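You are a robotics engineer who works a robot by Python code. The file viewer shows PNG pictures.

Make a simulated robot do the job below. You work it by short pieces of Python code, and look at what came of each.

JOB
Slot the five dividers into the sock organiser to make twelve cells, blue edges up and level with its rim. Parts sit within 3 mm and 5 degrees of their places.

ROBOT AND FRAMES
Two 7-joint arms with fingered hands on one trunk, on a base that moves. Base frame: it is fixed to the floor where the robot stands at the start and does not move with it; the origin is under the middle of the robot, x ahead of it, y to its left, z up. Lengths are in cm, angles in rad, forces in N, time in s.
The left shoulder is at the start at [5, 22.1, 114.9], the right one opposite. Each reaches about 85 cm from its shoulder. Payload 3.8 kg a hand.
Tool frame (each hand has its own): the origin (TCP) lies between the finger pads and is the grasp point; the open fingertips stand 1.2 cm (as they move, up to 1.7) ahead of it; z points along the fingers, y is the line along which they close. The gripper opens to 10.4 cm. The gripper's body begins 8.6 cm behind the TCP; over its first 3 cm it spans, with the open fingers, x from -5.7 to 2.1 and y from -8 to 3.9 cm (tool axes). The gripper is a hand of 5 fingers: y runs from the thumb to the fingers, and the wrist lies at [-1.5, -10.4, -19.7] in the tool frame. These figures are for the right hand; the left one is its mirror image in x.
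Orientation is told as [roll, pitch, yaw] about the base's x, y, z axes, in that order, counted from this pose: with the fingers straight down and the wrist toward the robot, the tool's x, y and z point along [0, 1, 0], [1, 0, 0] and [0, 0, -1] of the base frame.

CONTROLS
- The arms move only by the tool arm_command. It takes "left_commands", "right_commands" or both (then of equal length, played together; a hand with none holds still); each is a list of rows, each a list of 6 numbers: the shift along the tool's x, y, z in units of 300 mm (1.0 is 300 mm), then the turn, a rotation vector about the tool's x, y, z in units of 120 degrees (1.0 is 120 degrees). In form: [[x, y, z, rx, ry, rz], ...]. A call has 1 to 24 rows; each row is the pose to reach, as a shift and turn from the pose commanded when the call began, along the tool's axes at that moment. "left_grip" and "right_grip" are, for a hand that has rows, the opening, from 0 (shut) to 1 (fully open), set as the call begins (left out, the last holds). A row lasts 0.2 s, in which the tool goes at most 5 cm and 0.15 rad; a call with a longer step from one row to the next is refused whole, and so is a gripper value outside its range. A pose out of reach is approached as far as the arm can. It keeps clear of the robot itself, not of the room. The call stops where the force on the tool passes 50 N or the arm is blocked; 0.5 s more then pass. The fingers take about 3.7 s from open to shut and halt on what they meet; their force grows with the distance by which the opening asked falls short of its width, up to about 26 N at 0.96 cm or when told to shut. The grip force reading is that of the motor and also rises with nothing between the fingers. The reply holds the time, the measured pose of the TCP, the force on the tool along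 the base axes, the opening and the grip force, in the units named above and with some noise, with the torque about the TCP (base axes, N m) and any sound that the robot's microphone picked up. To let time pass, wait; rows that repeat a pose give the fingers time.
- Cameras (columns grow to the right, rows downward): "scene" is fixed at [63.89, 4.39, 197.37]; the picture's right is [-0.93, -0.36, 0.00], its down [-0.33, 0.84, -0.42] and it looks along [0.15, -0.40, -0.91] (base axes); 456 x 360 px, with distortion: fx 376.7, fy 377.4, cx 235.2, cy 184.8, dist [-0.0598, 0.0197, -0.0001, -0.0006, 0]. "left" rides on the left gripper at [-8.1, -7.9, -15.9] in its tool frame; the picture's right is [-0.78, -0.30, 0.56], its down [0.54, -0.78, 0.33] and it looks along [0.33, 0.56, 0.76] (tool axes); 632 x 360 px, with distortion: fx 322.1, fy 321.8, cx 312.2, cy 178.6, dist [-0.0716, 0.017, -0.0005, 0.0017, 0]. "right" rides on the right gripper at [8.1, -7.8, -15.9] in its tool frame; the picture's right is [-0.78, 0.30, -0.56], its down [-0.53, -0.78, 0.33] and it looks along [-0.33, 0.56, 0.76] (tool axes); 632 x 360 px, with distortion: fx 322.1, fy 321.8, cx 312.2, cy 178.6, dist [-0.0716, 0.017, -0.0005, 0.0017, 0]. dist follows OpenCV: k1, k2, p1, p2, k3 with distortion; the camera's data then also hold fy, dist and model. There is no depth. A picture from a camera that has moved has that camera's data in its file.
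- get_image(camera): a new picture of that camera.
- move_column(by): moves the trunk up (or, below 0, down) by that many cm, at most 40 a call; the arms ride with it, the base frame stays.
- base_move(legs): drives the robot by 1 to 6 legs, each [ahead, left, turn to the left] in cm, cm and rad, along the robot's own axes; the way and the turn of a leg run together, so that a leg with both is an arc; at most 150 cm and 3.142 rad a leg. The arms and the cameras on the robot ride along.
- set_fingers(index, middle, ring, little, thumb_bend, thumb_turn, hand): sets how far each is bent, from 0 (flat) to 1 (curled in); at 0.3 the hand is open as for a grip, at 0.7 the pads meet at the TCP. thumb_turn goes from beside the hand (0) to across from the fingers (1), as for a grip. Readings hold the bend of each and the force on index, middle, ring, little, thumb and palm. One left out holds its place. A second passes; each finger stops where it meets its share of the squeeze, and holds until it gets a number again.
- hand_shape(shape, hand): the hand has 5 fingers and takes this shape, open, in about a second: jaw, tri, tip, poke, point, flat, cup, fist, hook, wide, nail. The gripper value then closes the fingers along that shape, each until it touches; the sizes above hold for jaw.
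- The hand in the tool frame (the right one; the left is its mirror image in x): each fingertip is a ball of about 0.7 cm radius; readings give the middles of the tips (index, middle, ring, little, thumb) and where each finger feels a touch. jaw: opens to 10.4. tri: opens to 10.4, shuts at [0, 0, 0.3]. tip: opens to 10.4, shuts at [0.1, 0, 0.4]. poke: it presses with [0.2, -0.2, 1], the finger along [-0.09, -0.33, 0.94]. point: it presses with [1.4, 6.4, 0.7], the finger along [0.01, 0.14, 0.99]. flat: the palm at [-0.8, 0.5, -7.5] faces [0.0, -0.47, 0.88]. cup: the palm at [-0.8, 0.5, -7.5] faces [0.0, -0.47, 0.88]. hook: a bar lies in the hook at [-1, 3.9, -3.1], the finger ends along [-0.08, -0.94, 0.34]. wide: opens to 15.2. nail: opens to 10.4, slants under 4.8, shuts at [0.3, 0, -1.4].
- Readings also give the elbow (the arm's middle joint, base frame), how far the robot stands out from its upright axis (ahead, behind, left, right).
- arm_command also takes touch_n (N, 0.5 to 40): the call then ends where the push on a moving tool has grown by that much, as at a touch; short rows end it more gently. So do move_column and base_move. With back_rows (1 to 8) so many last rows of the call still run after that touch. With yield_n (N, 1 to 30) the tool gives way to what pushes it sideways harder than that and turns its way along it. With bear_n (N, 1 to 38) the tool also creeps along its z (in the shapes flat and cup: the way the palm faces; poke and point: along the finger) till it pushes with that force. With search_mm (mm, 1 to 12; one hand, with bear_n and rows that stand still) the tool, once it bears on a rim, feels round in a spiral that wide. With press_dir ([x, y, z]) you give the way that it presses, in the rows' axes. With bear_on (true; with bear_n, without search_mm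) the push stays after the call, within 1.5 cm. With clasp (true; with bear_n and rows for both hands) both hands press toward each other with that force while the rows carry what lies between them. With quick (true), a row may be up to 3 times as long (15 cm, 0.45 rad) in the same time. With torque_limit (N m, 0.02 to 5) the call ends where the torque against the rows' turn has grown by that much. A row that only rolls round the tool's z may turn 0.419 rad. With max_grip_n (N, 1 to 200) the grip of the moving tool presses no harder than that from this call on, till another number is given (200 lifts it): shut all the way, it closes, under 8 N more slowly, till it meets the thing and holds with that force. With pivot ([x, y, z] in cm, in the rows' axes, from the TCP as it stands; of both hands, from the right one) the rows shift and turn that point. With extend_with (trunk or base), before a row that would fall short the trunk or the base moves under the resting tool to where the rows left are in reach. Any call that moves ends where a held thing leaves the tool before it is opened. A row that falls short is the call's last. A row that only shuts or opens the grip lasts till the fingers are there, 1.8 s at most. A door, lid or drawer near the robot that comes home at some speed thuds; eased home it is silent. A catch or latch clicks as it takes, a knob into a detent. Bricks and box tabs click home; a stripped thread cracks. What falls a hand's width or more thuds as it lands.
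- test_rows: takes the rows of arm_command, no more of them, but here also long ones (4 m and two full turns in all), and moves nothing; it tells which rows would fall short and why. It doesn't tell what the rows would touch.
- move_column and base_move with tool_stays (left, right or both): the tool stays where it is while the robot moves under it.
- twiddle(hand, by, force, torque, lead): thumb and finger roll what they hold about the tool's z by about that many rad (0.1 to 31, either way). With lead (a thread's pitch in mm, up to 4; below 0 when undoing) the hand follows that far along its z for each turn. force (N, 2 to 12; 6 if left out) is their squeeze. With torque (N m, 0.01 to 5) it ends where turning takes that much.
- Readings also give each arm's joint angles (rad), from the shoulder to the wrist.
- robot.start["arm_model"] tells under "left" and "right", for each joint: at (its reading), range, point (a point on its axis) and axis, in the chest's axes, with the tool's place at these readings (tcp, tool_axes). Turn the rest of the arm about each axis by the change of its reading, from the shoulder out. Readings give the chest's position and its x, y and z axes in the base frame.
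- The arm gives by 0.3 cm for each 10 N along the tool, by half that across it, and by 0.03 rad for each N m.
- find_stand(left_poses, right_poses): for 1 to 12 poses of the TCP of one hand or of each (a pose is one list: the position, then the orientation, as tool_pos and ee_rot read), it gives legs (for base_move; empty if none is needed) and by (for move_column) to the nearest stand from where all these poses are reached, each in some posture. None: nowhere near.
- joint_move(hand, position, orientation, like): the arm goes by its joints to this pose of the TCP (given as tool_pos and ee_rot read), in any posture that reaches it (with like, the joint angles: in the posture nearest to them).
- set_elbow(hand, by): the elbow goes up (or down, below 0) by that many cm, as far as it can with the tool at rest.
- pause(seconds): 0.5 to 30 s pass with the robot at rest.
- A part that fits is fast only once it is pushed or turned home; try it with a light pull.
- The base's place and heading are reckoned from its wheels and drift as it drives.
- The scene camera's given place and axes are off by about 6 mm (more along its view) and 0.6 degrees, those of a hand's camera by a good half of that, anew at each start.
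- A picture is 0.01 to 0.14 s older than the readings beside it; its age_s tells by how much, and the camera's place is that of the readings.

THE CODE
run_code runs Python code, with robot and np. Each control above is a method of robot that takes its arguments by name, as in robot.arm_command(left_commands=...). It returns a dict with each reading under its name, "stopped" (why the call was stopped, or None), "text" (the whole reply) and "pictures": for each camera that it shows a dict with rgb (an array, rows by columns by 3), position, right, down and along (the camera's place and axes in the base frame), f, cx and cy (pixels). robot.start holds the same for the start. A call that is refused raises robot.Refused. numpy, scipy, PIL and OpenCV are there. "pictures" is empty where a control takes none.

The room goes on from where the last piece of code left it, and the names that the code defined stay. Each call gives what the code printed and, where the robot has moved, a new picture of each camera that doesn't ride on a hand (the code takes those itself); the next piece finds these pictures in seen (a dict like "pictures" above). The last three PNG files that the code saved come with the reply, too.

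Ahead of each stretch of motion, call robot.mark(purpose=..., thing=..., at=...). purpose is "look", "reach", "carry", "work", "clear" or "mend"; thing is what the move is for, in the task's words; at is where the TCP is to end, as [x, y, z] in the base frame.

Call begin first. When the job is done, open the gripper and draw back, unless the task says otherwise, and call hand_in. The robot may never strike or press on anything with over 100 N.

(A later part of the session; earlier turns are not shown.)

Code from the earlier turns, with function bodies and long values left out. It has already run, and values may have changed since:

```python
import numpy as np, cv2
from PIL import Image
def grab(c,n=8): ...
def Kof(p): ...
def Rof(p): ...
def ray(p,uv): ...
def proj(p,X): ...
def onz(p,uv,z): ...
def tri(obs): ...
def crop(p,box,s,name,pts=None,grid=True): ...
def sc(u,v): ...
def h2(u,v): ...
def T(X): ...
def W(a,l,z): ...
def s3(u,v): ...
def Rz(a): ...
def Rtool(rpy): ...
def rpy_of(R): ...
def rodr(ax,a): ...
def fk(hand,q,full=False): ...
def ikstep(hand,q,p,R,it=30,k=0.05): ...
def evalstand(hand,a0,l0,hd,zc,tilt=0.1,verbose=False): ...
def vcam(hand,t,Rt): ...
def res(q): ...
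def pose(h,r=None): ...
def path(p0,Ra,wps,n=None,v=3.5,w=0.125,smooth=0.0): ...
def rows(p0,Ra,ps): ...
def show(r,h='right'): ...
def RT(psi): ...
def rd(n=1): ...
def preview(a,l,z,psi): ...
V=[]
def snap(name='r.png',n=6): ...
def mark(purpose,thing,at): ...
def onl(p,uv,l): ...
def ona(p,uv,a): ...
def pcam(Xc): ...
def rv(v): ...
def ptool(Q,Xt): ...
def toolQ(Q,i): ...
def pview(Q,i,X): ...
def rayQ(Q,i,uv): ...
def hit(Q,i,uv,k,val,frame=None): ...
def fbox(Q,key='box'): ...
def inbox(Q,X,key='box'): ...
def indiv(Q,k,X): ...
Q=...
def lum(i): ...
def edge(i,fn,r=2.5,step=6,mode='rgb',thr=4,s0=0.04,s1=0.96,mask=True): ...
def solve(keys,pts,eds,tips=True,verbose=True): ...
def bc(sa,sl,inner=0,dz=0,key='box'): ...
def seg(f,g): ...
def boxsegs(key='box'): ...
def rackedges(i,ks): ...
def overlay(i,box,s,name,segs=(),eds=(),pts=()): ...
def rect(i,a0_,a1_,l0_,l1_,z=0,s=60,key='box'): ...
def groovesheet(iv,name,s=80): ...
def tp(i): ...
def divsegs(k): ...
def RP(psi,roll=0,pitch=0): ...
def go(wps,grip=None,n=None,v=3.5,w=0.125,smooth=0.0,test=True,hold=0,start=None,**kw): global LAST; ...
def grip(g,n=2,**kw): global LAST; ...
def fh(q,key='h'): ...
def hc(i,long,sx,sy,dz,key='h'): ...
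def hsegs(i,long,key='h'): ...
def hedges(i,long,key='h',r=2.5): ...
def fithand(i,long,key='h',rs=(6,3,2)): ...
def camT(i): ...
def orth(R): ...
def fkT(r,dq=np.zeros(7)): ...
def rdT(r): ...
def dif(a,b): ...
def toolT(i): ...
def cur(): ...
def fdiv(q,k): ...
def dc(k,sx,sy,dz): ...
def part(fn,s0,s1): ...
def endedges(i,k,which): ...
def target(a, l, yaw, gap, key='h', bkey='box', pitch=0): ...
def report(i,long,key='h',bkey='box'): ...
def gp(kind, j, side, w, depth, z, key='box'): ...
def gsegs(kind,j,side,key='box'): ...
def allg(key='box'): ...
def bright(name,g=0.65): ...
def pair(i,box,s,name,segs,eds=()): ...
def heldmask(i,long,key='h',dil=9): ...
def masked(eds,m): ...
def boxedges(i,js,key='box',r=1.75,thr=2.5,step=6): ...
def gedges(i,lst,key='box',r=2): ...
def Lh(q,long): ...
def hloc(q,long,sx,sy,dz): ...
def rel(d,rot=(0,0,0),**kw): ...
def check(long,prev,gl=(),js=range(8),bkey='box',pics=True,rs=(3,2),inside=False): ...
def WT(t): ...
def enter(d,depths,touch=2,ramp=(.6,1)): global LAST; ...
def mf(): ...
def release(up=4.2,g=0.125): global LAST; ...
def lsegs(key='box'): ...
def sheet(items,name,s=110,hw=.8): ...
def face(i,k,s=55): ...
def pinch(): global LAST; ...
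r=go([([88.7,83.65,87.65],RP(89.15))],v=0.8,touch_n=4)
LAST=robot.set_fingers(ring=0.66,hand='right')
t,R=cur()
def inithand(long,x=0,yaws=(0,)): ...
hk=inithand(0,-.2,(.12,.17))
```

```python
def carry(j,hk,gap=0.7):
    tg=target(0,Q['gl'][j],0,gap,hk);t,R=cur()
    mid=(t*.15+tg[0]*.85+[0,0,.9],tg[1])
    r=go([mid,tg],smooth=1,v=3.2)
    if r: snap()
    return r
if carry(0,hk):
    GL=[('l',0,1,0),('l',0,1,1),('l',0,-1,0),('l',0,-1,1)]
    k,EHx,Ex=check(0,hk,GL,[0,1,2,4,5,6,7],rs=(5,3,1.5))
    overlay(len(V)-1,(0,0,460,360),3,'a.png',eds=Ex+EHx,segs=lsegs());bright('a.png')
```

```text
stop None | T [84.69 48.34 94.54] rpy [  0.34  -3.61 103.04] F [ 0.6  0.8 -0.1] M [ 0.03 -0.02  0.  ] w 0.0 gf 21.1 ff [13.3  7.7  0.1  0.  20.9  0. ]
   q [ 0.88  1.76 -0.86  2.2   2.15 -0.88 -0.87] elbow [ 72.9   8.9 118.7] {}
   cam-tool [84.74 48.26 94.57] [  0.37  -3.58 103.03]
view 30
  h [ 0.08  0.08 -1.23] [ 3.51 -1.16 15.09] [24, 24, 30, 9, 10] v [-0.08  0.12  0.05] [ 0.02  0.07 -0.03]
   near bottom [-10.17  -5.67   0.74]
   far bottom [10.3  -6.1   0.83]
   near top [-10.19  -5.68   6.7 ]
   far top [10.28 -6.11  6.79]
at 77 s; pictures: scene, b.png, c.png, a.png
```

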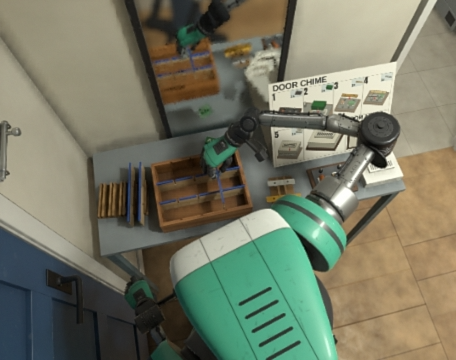

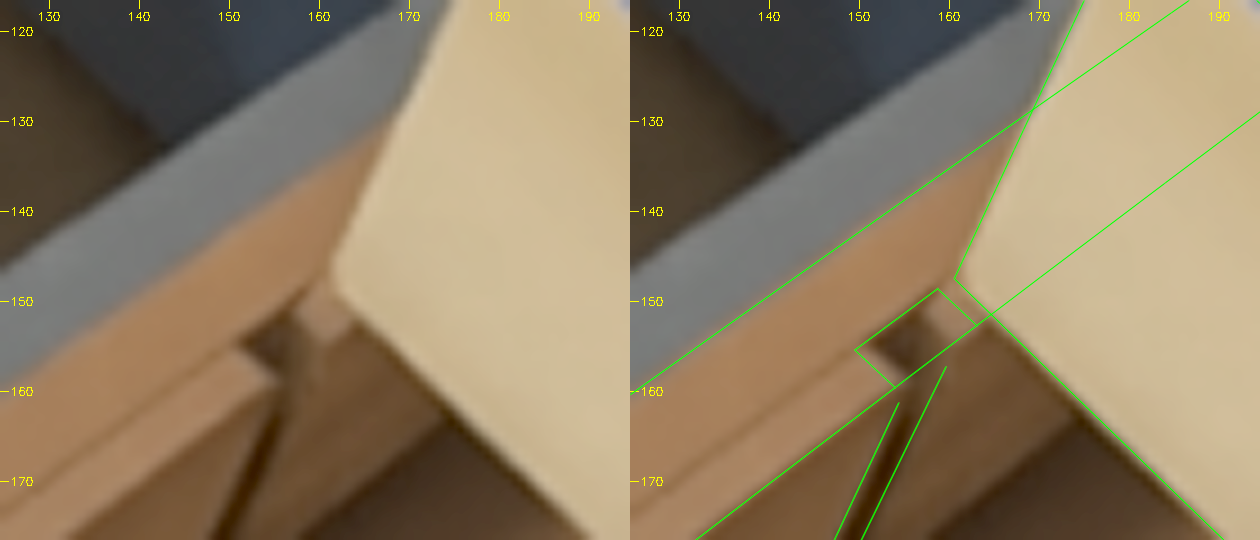

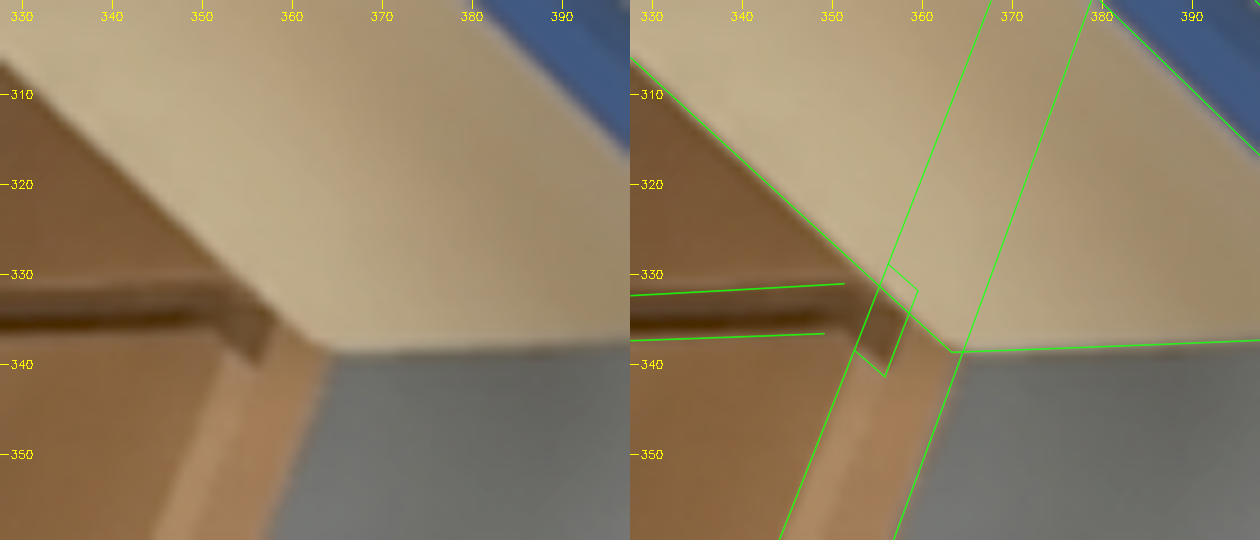

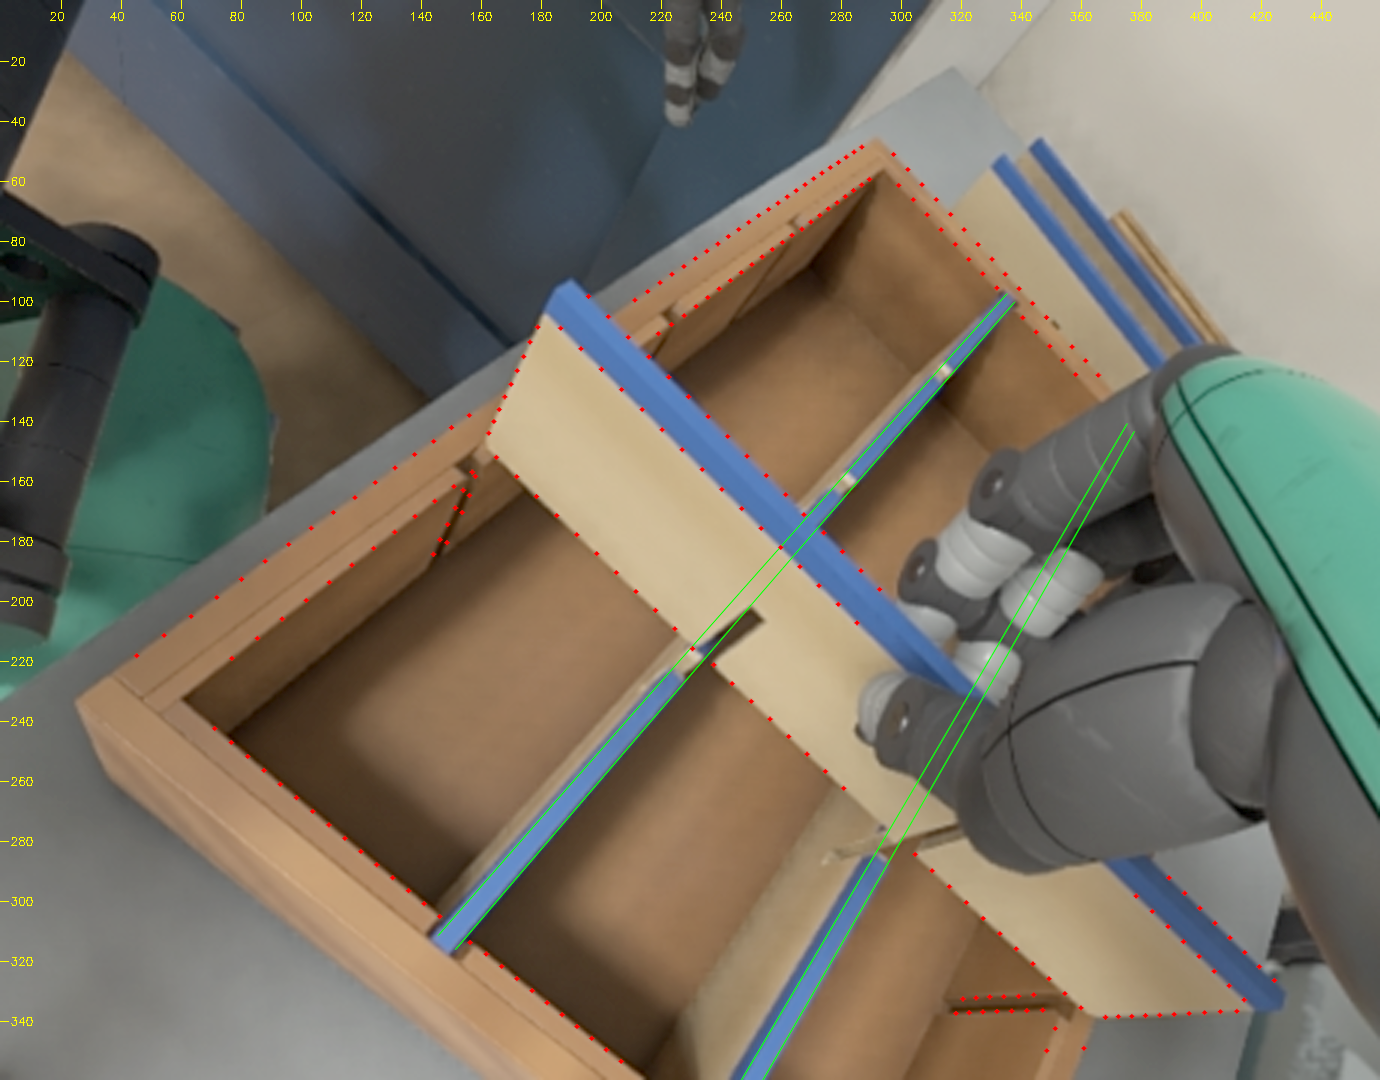

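```python
crop(V[29],(215,185,275,235),14,'z.png')
i=len(V)-1;tg=target(0,Q['gl'][0],0,0.15,k);d=dif(tg,toolQ(Q,i));d[5]+=0.15;print(d.round(2))
rel(d[:3],d[3:],n=3,hold=1);snap('a.png')
k,EHx,Ex=check(0,k,GL,[0,1,2,4,5,6,7],rs=(3,1.5));Image.open('z.png').save('z2.png')
```

```text
[-0.05 -0.16 -0.63 -0.05  0.25  1.36]
stop None | T [84.44 48.2  93.92] rpy [  0.69  -3.44 104.82] F [ 0.5  0.2 -1. ] M [ 0.01 -0.03  0.04] w 0.0 gf 21.2 ff [13.2  7.7  0.   0.  20.9  0.1]
   q [ 0.88  1.74 -0.87  2.19  2.16 -0.9  -0.92] elbow [ 72.9   9.1 118.5] {}
   cam-tool [84.58 48.08 93.95] [  0.51  -3.46 104.86]
view 31
  h [ 0.08  0.08 -1.23] [ 3.5  -1.18 15.12] [24, 24, 30, 9, 10] v [-0.06  0.08  0.02] [-0.04  0.05 -0.06]
   near bottom [-10.32  -6.23   0.09]
   far bottom [10.16 -6.03  0.16]
   near top [-10.34  -6.22   6.05]
   far top [10.14 -6.02  6.12]
at 78 s; pictures: scene, b.png, c.png, z2.png
```

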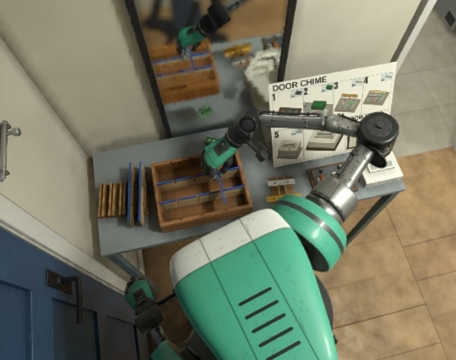

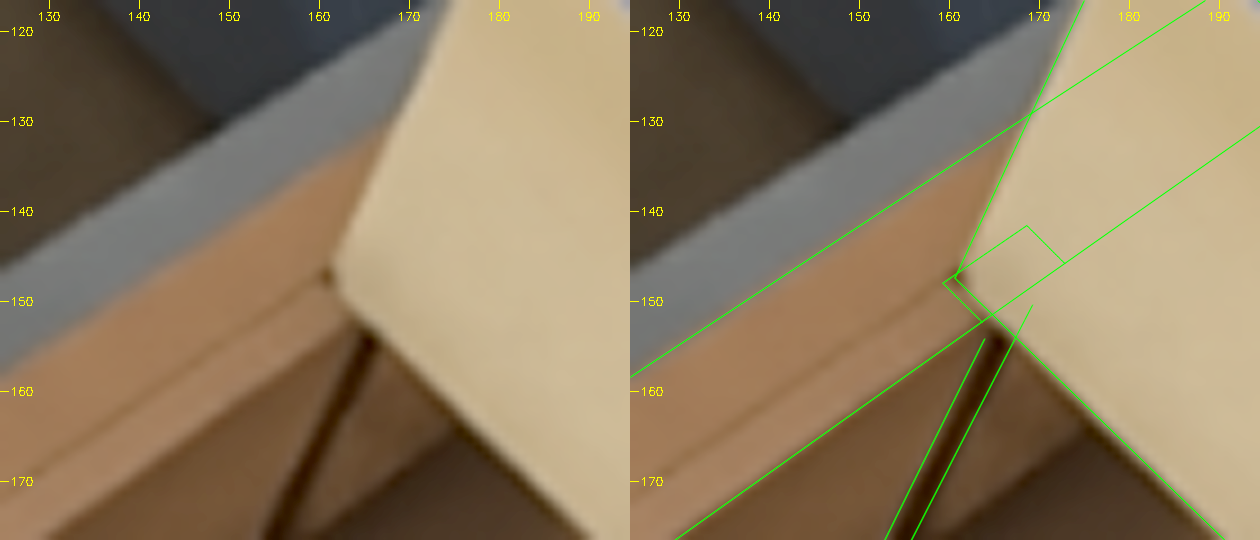

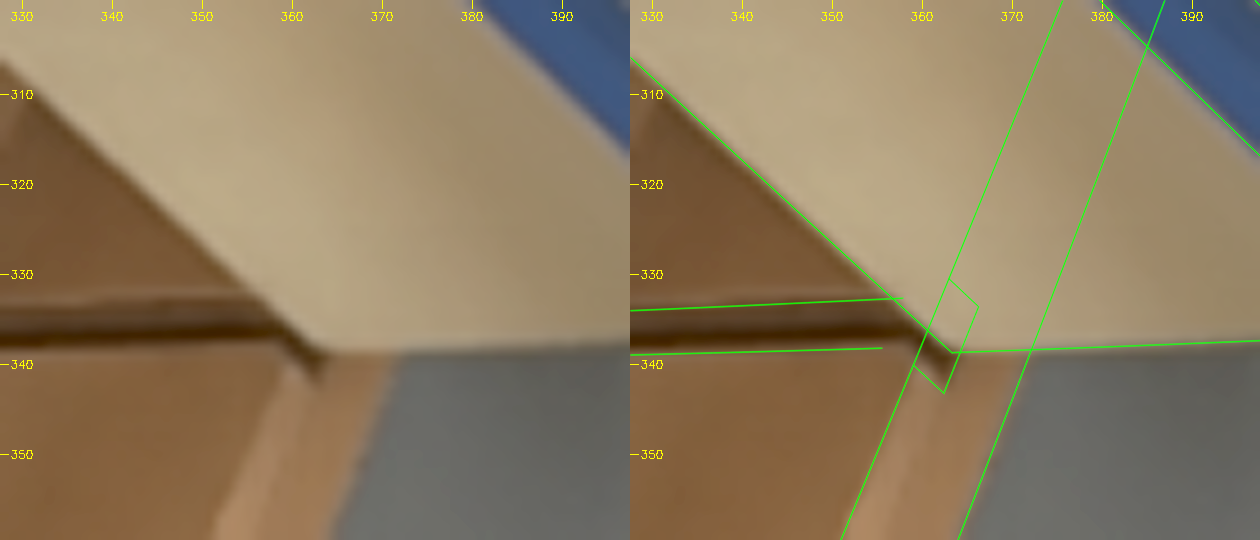

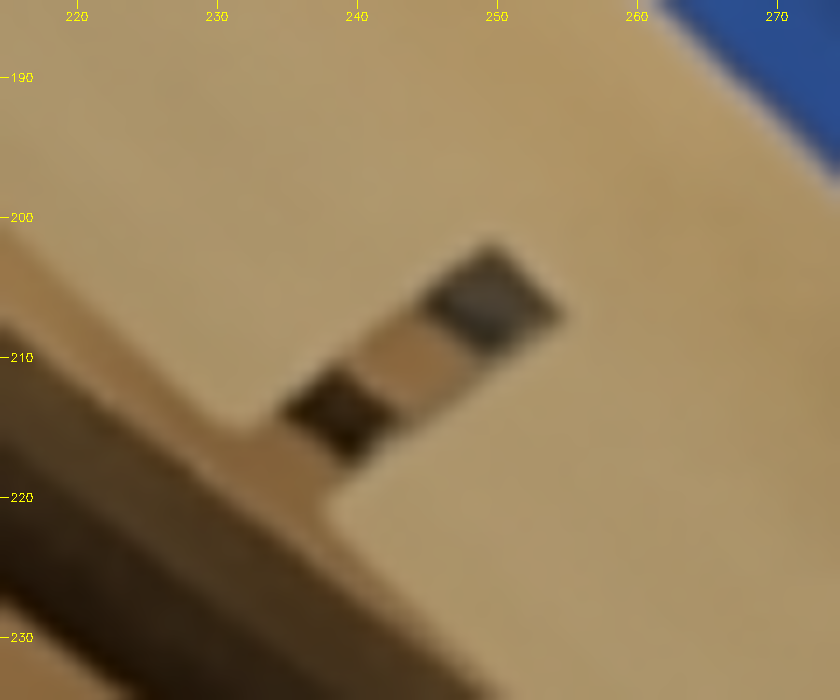

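```python
i=len(V)-1;tg=target(0,-6.045,0,0.12,k);d=dif(tg,toolQ(Q,i));print(d.round(2))
enter(d,[0,0.0,.1,.3,.55,.8,1.1,1.4,1.7,2.0],touch=3);snap('a.png')
k,EHx,Ex=check(0,k,GL,[0,1,2,4,5,6,7],rs=(5,3,1.5))
```

```text
[ 0.1   0.07 -0.01  0.15  0.18 -0.56]
stop None | T [84.7  48.07 91.94] rpy [  1.09  -3.55 104.24] F [-0.6 -0.3 -0.6] M [0.03 0.01 0.01] w 0.0 gf 21.1 ff [13.4  7.6  0.   0.  20.9  0. ]
   q [ 0.85  1.73 -0.9   2.18  2.14 -0.86 -0.93] elbow [ 73.6   9.3 117.8] {}
   moved [ 0.12  0.02 -1.96  0.05  0.56 -0.56]
view 32
  h [ 0.07  0.08 -1.23] [ 3.5  -1.19 15.21] [23, 24, 26, 9, 7] v [-0.08  0.1   0.01] [-0.05  0.04  0.  ]
   near bottom [-10.25  -6.08  -1.79]
   far bottom [10.22 -6.09 -1.92]
   near top [-10.21  -6.07   4.17]
   far top [10.26 -6.08  4.04]
at 81 s; pictures: scene, a.png, b.png, c.png
```

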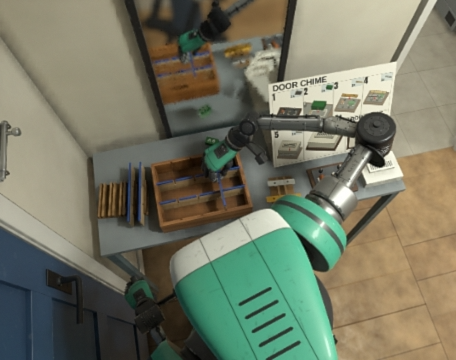

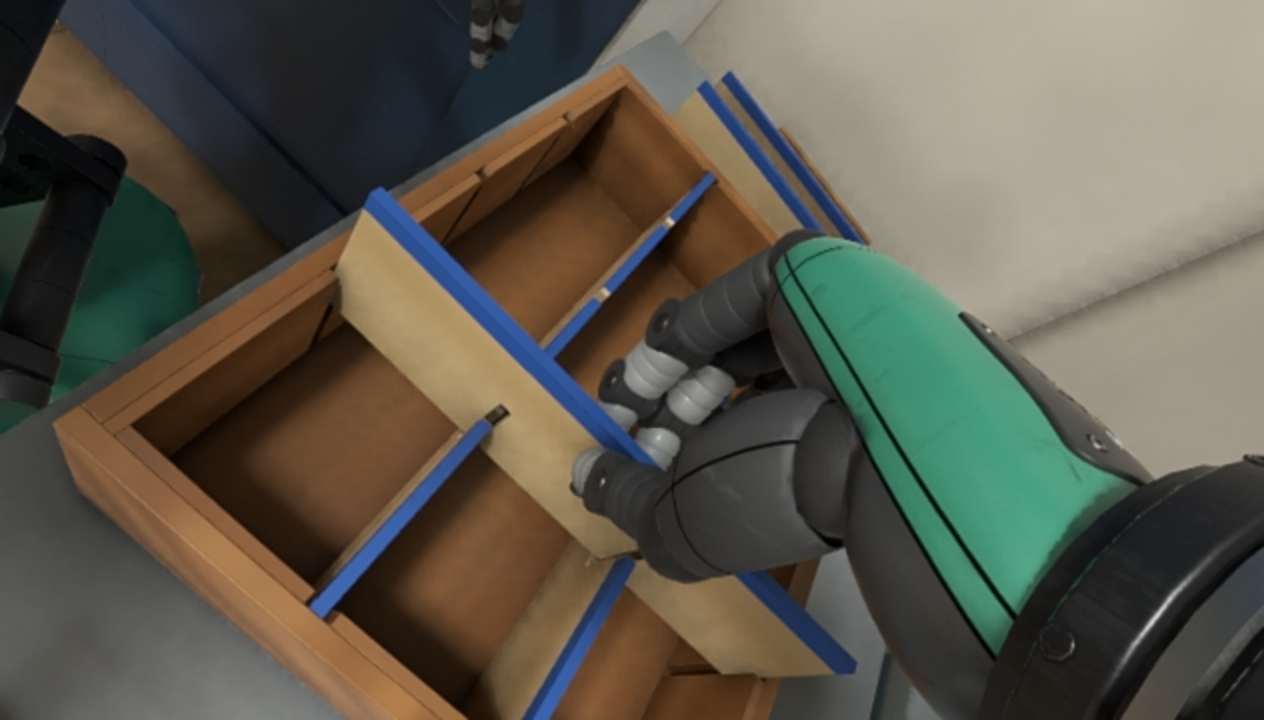

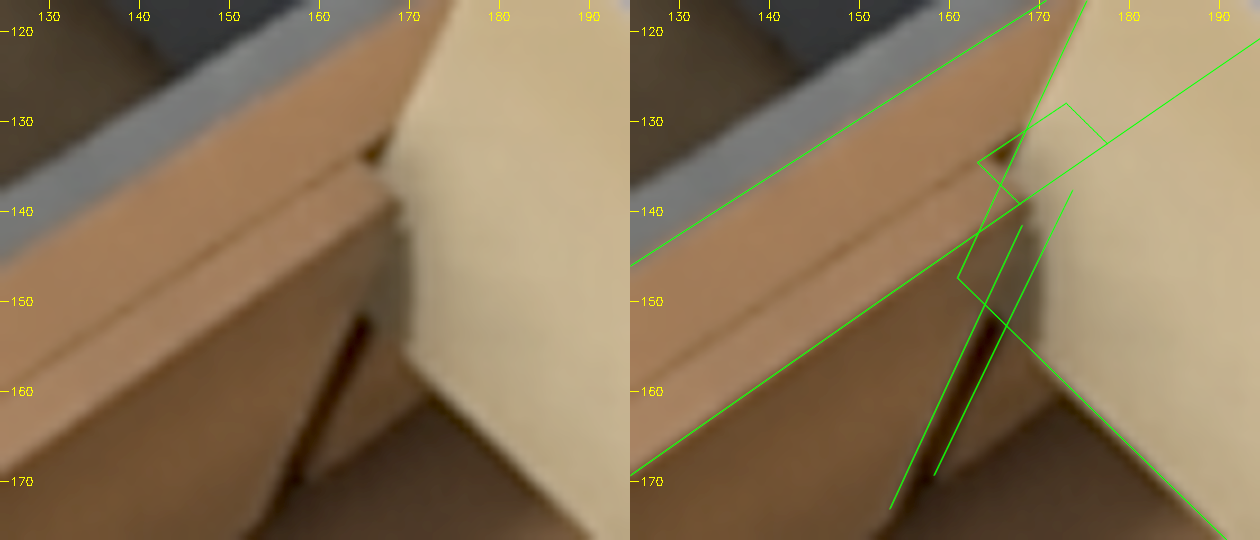

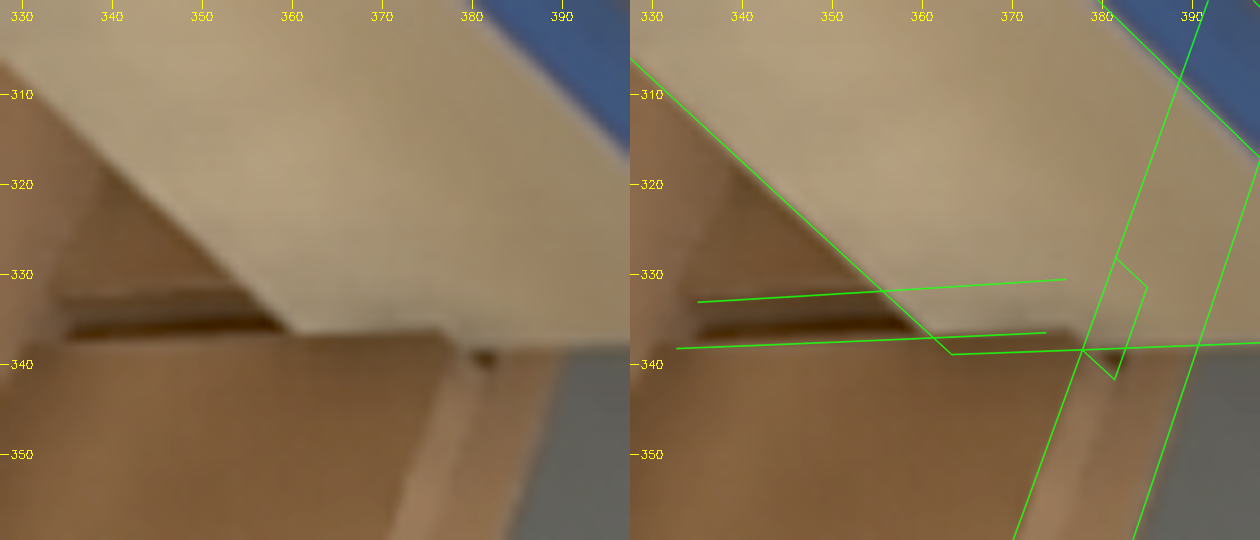

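```python
def home(d,depth,touch=6):
    zs=list(np.arange(.25,depth-.45,.38))+[depth-.3,depth-.1,depth+.08,depth+.25,depth+.4]
    enter(d,zs,touch=touch,ramp=(.5,1))
home(np.array([0,.03,0,0,-.25,0]),4.1);snap();report(None,0,k)
```

```text
stop stopped in row 12 (right hand): the force on the tool changed by as much as was asked; the commanded pose now lies on the row's line, as far along as the tool got | T [84.61 48.29 88.4 ] rpy [  0.11  -3.67 104.53] F [ 1.  -0.3  1.2] M [ 0.05 -0.05  0.03] w 0.0 gf 22.3 ff [11.7  9.3  0.   1.4 21.5  0. ]
   q [ 0.8   1.7  -0.96  2.16  2.1  -0.77 -0.98] elbow [ 74.    9.8 117.1] {}
   moved [-0.02  0.02 -3.56  0.29 -0.94  0.08]
view 33
   near bottom [-10.12  -6.14  -5.53]
   far bottom [10.36 -6.12 -5.31]
   near top [-10.18  -6.16   0.43]
   far top [10.29 -6.14  0.65]
at 84 s; pictures: scene, r.png
```

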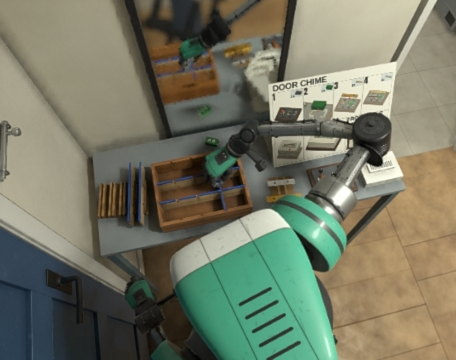

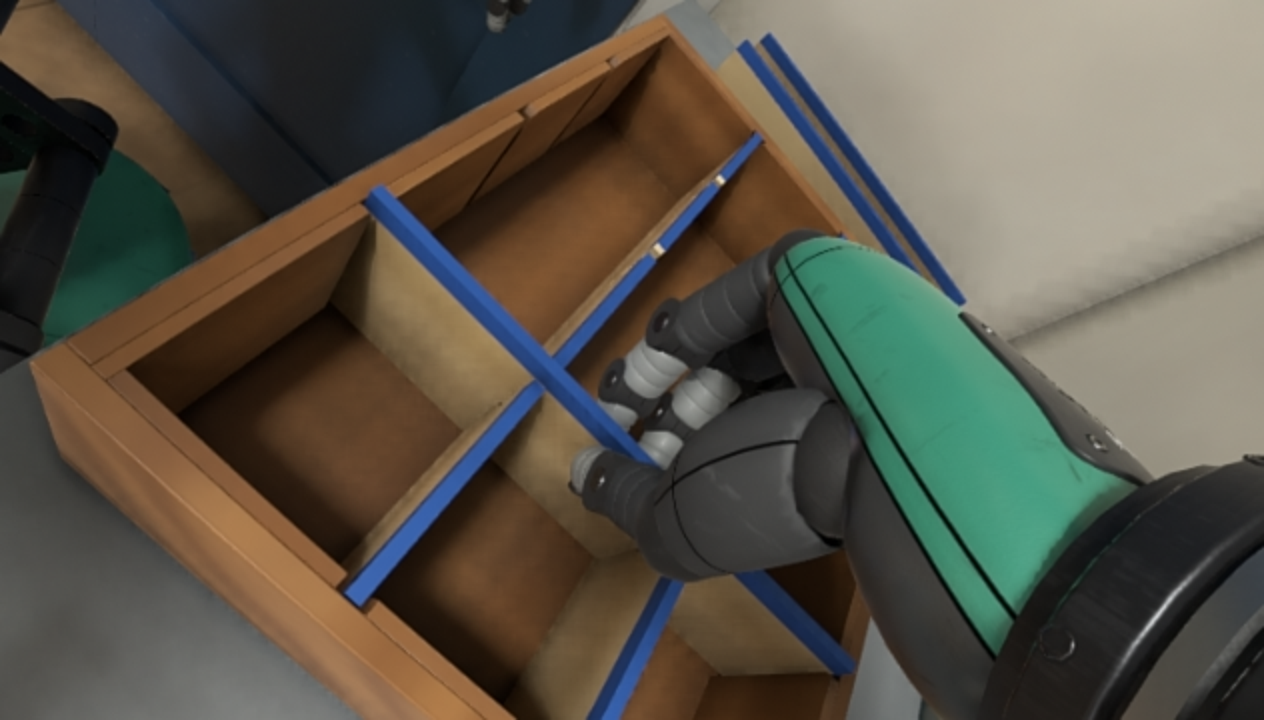

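```python
print(LAST['right_touch'])
LAST=robot.set_fingers(little=0.18,hand='right');show(LAST);print(LAST['right_fingertips'])
if LAST['right_fingertips'][3][2]<-2.0:
    enter(np.array([0,0.03,0,0,.3,0]),[.15,.3,.45,.6,.75,.9],touch=6);report(None,0,k)
snap();
```

```text
[[0.85, 0.51, 0.22], [-1.08, -0.02, 0.0], None, [-4.16, 2.04, -0.53], [0.35, -0.02, 0.11]]
stop None | T [84.68 48.31 88.36] rpy [  0.8   -3.55 103.96] F [ 3.  -0.1  0.1] M [ 0.02 -0.04  0.11] w 0.0 gf 21.8 ff [10.1 12.5  0.   0.1 22.2  0.1]
   q [ 0.8   1.7  -0.95  2.16  2.09 -0.78 -0.96] elbow [ 74.4   9.7 117.4] {}
[[0.89, 0.85, 0.21], [-0.86, 0.44, 0.01], [-2.61, 1.06, 0.0], [-4.51, 6.02, -2.03], [0.61, -0.52, 0.11]]
stop stopped in row 6 (right hand): the force on the tool changed by as much as was asked; the commanded pose now lies on the row's line, as far along as the tool got | T [84.5  48.29 87.72] rpy [  1.09  -3.78 104.19] F [0.8 0.4 1.8] M [ 0.02 -0.01  0.06] w 0.0 gf 22.8 ff [12.4 10.   0.   0.1 22.8  0. ]
   q [ 0.79  1.68 -0.96  2.15  2.1  -0.78 -0.98] elbow [ 74.5  10.  116.7] {}
   moved [-0.07  0.09 -0.51  0.26  0.41  0.28]
   near bottom [-10.22  -6.03  -5.85]
   far bottom [10.26 -6.05 -6.  ]
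   near top [-10.17  -6.04   0.11]
   far top [10.3  -6.07 -0.04]
view 34
at 87 s; pictures: scene, r.png
```

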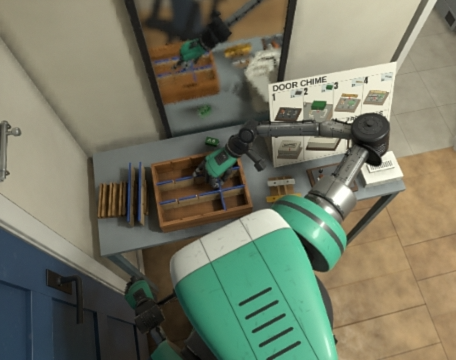

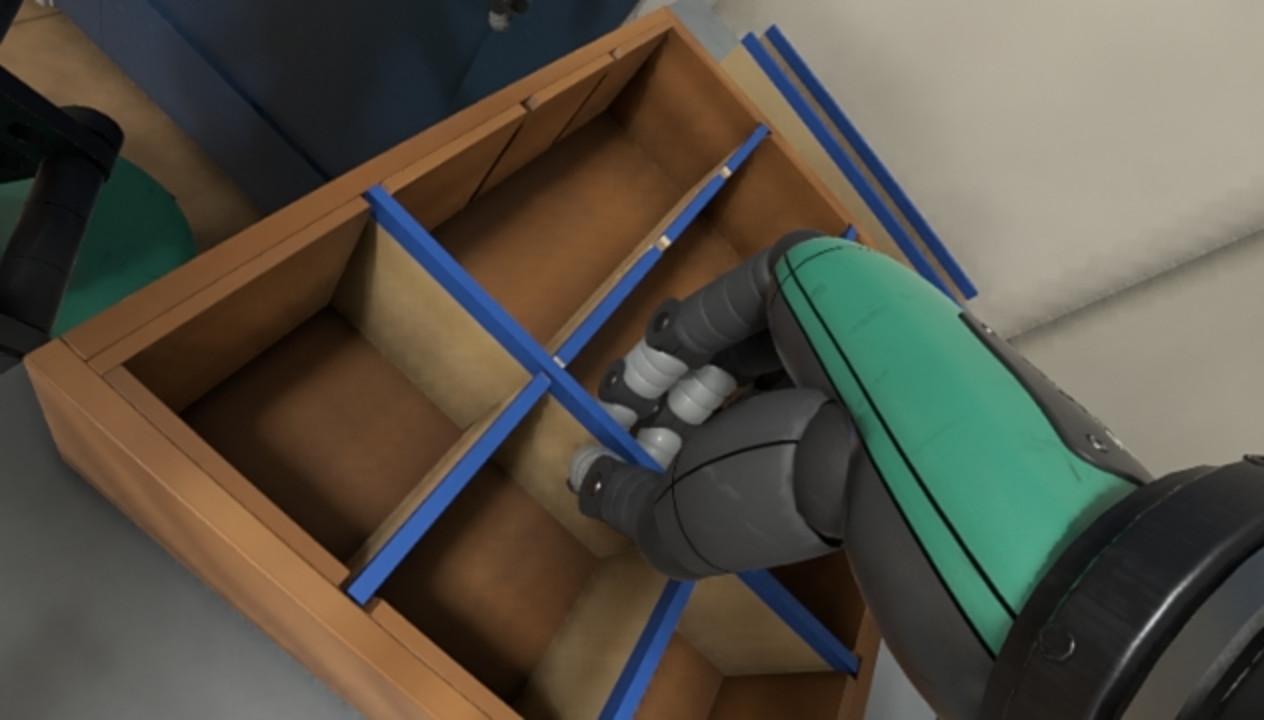

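```python
mark('clear','first short divider',WT(cur()[0]+[0,0,4.5]))
LAST=robot.set_fingers(index=.62,middle=.63,ring=.63,thumb_bend=.62,hand='right');show(LAST)
rel([0,0,4.5],v=1.6);snap('a.png')
for k_,uv in [(3,[(154,488),(512,718)]),(4,[(56,591),(272,715)])]:
    A,B=[hit(Q,29,h2(*x),2,Q['zd'][0]) for x in uv];yaw=np.arctan2(B[1]-A[1],B[0]-A[0]);c=A+Rz(yaw)@[10.24,-.22,0]
    Q['d%d'%k_]=np.array([c[0],c[1],yaw,0]);print(Q['d%d'%k_])
for r_ in range(2):
    E=rackedges(29,[3])+rackedges(28,[3])+endedges(28,3,'n')+rackedges(30,[3,4])+rackedges(32,[3,4])+endedges(30,4,'n')+endedges(32,4,'n')+rackedges(29,[4])[:1]
    solve(['d3','d4'],[(29,dc(3,-1,1,0),h2(154,488),1),(29,dc(4,-1,1,0),h2(56,591),1)],E,verbose=r_==1)
overlay(35,(250,0,560,200),4,'b.png',segs=divsegs(3)+divsegs(4));
```

```text
stop None | T [84.59 48.26 87.76] rpy [  1.09  -3.78 104.01] F [0.7 0.4 0. ] M [-0.02 -0.02  0.  ] w 2.25 gf 0.1 ff [0.  0.  0.  0.1 0.  0. ]
   q [ 0.79  1.68 -0.96  2.15  2.1  -0.77 -0.98] elbow [ 74.5  10.  116.7] {}
stop None | T [84.44 48.2  92.14] rpy [  1.09  -3.78 104.01] F [-0.4  0.4 -0.7] M [ 0.03 -0.01 -0.01] w 2.12 gf 0.0 ff [0.  0.1 0.  0.1 0.1 0. ]
   q [ 0.84  1.73 -0.89  2.18  2.15 -0.86 -0.93] elbow [ 73.5   9.3 118.3] {}
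   cam-tool [84.54 48.17 92.21] [  1.12  -3.76 104.15]
view 35
[87.91995467 76.85239468 -0.1465388   0.        ]
[87.46908776 73.6199312  -0.13371557  0.        ]
cost 42.7 n 200
  d3 [87.99   76.8407 -0.1473  0.0031] +- [0.033 0.005 0.001 0.006]
  d4 [87.5417 73.488  -0.1483 -0.1846] +- [0.033 0.027 0.004 0.068]
at 89 s; pictures: scene, a.png, b.png
```

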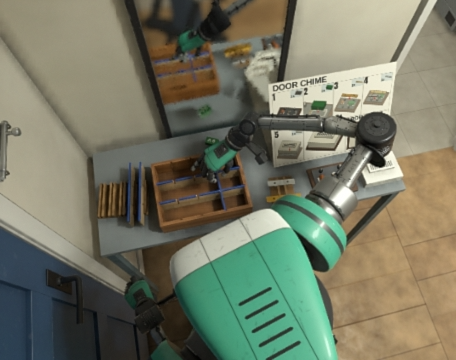

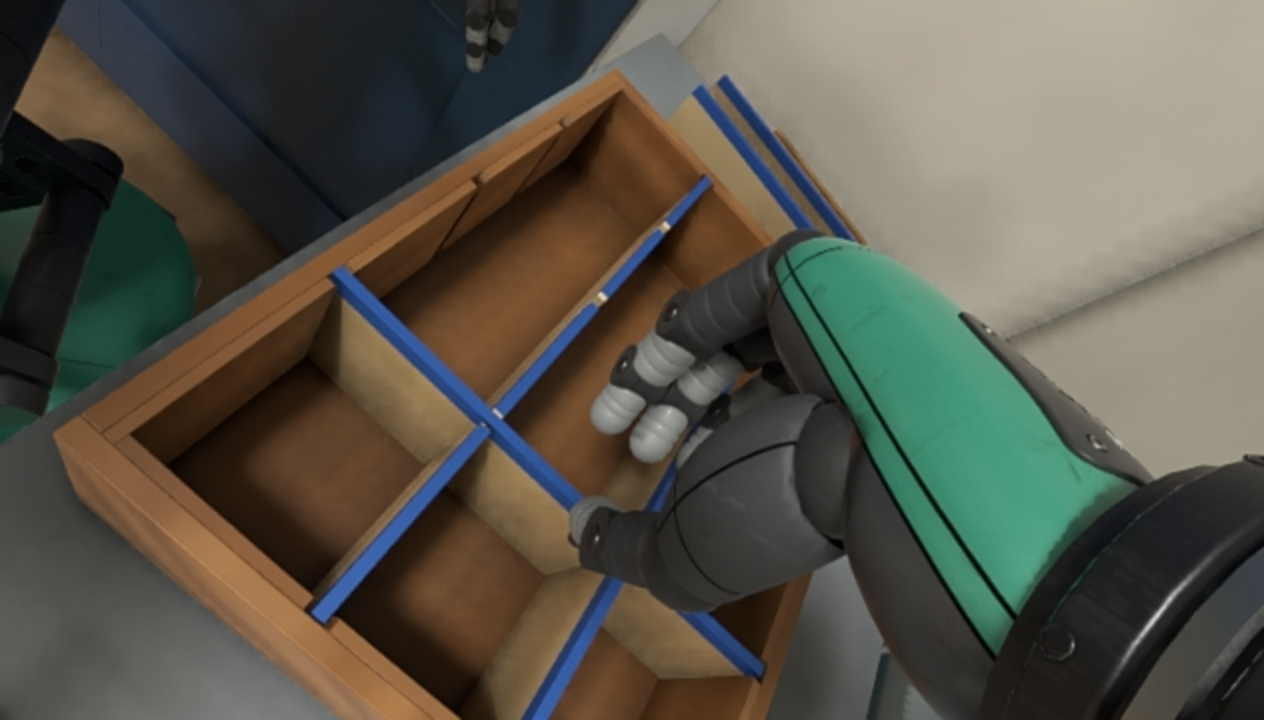

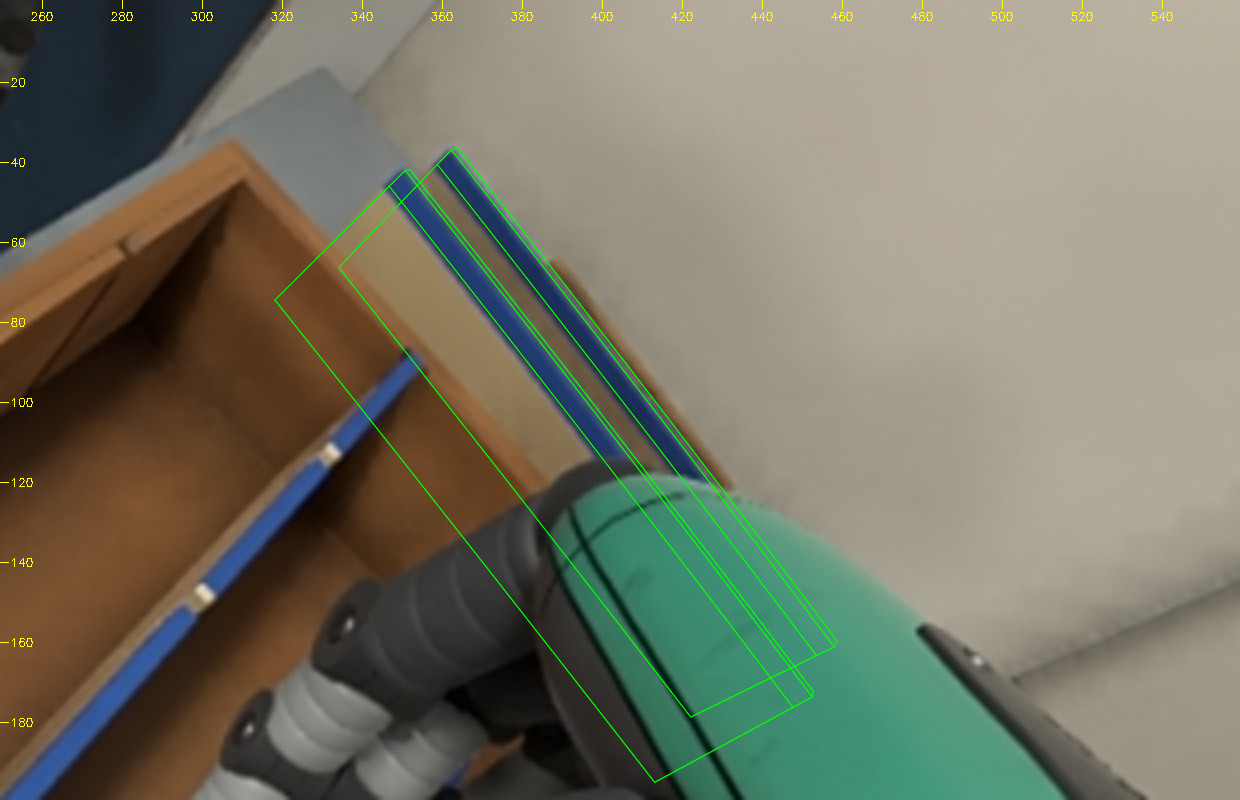

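```python
Q['d4'][3]=0
mark('reach','second short divider',W(87.9,76.9,87.7))
LAST=robot.hand_shape(shape='tri',hand='right');show(LAST);print(LAST['right_fingertips'],LAST['right_bend'])
go([([87.9,76.9,91.2],RP(81.6))],grip=0.125,n=14);print(LAST['right_fingertips']);snap()
overlay(len(V)-1,(0,60,460,360),3,'r.png',segs=divsegs(4)+divsegs(3));
```

```text
stop None | T [84.41 48.2  92.13] rpy [  1.09  -3.78 104.01] F [0.3 0.9 0.5] M [ 0.01  0.04 -0.01] w 9.61 gf 0.1 ff [0.  0.  0.  0.1 0.  0. ]
   q [ 0.84  1.73 -0.89  2.18  2.15 -0.85 -0.93] elbow [ 73.5   9.3 118.3] {}
[[0.88, 5.79, 0.37], [-0.85, 5.62, 0.41], [-2.44, -0.74, -5.22], [-3.68, -0.97, -5.65], [0.03, -5.92, 0.24]] [0.31, 0.31, 0.93, 0.92, 0.34, 0.98]
stop None | T [87.89 77.09 91.06] rpy [ 0.    0.17 81.61] F [-0.6 -0.7 -0.5] M [ 0.01 -0.01  0.  ] w 1.11 gf 0.2 ff [0.1 0.  0.1 0.  0.1 0. ]
   q [ 1.21  0.62 -1.02  1.62  1.12 -1.17  0.08] elbow [ 82.8  35.  104.2] {}
   cam-tool [87.93 76.9  91.12] [ 0.11  0.42 81.73]
[[0.79, 1.45, 0.35], [-0.85, 1.33, 0.38], [-2.53, -0.62, -5.63], [-3.59, -0.86, -6.24], [-0.04, -1.38, 0.25]]
view 36
at 94 s; pictures: scene, r.png
```

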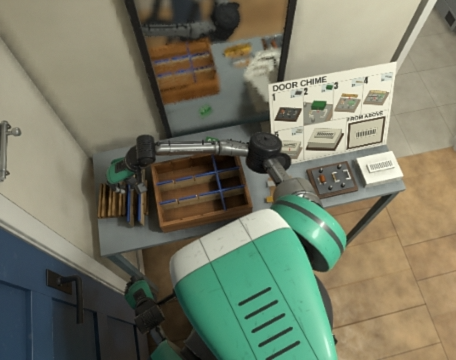

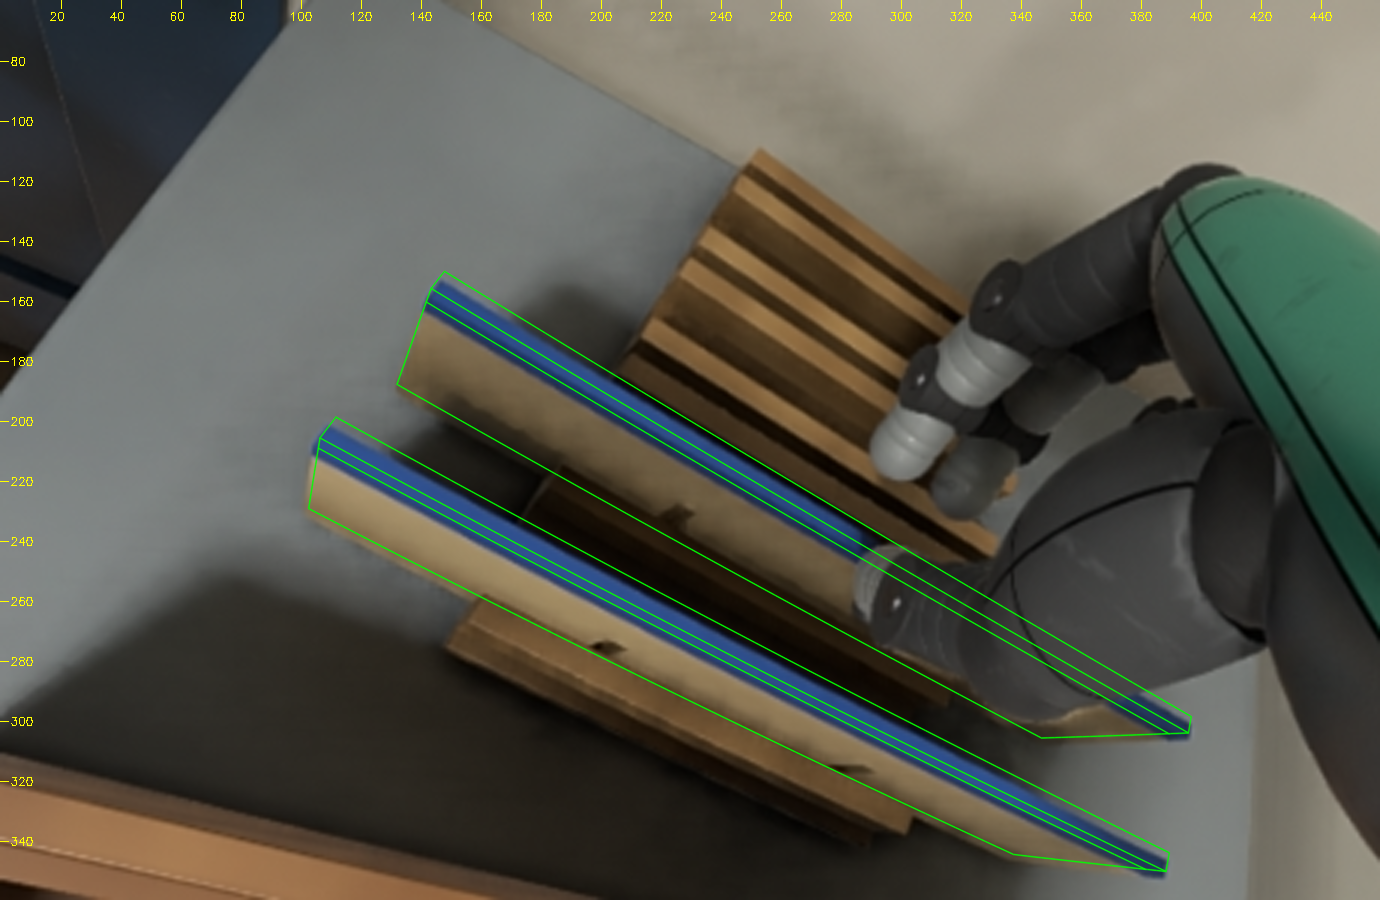

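```python
def pick(p,psi,name,j):
    global hk
    r=go([(p,RP(psi))],v=0.8,touch_n=4)
    if r and not r['stopped'] and max(r['right_finger forces'])<1.5:
        grip(0.0,n=2)
        if LAST['right_gripper_force']>10 and abs(LAST['right_ft_torque'][2])<0.1:
            mark('carry',name,WT(inbox(Q,[0,Q['gl'][j],-1.3])))
            t,R=cur();go([(t+[0,0,7.9],R)],v=1.2);snap('a.png');print({k:LAST.get(k) for k in ['right_fingertips','right_touch']})
            hk=inithand(0,0);return True
    snap()
pick([87.9,76.77,87.65],81.6,'second short divider',1)
```

```text
stop None | T [87.96 76.81 87.52] rpy [-0.4  -0.23 81.73] F [-0.3 -1.1  0.5] M [-0.01 -0.   -0.03] w 1.11 gf 0.0 ff [0.  0.  0.1 0.  0.  0.1]
   q [ 1.14  0.62 -1.04  1.61  1.08 -1.1   0.06] elbow [ 82.2  33.9 103. ] {}
   cam-tool [88.01 76.74 87.62] [-0.39 -0.12 81.73]
stop None | T [87.97 76.8  87.51] rpy [-0.4  -0.23 81.73] F [-1.   1.2  0. ] M [0.01 0.   0.04] w 0.01 gf 25.4 ff [ 9.7 13.4  0.   0.  22.4  0.1]
   q [ 1.14  0.62 -1.04  1.61  1.08 -1.1   0.06] elbow [ 82.3  34.3 102.6] {}
   tips [[0.73, 0.66, 0.37], [-0.81, 0.63, 0.4], [-2.54, -0.69, -5.87], [-3.58, -0.77, -6.46], [0.01, -0.56, 0.35]]
   cam-tool [88.02 76.79 87.64] [-0.38 -0.23 81.73]
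stop None | T [87.9  76.73 95.62] rpy [-0.4  -0.23 81.73] F [ 0.4 -0.1  0. ] M [-0.02 -0.05  0.  ] w 0.01 gf 26.0 ff [10.7 14.2  0.1  0.1 25.   0. ]
   q [ 1.26  0.62 -0.97  1.65  1.15 -1.26  0.09] elbow [ 83.4  35.  105.8] {}
   cam-tool [88.04 76.68 95.7 ] [-0.41 -0.21 81.61]
view 37
{'right_fingertips': [[1.1, 0.59, 0.22], [-0.6, 0.6, 0.35], [-2.45, -0.4, -6.64], [-3.68, -0.5, -7.06], [0.23, -0.72, 0.34]], 'right_touch': [[1.09, 0.19, 0.29], [-0.72, 0.15, 0.43], None, None, [0.16, -0.18, 0.31]]}
cost 36.5 n 76
  h37 [ 3.2844 -0.9993 -3.3242  0.0274  0.0047 -0.0089] +- [0.092 0.029 0.054 0.003 0.009 0.005]
  deg [ 1.57  0.27 -0.51] [16, 20, 21, 2, 11]
at 99 s; pictures: scene, a.png, r.png
```

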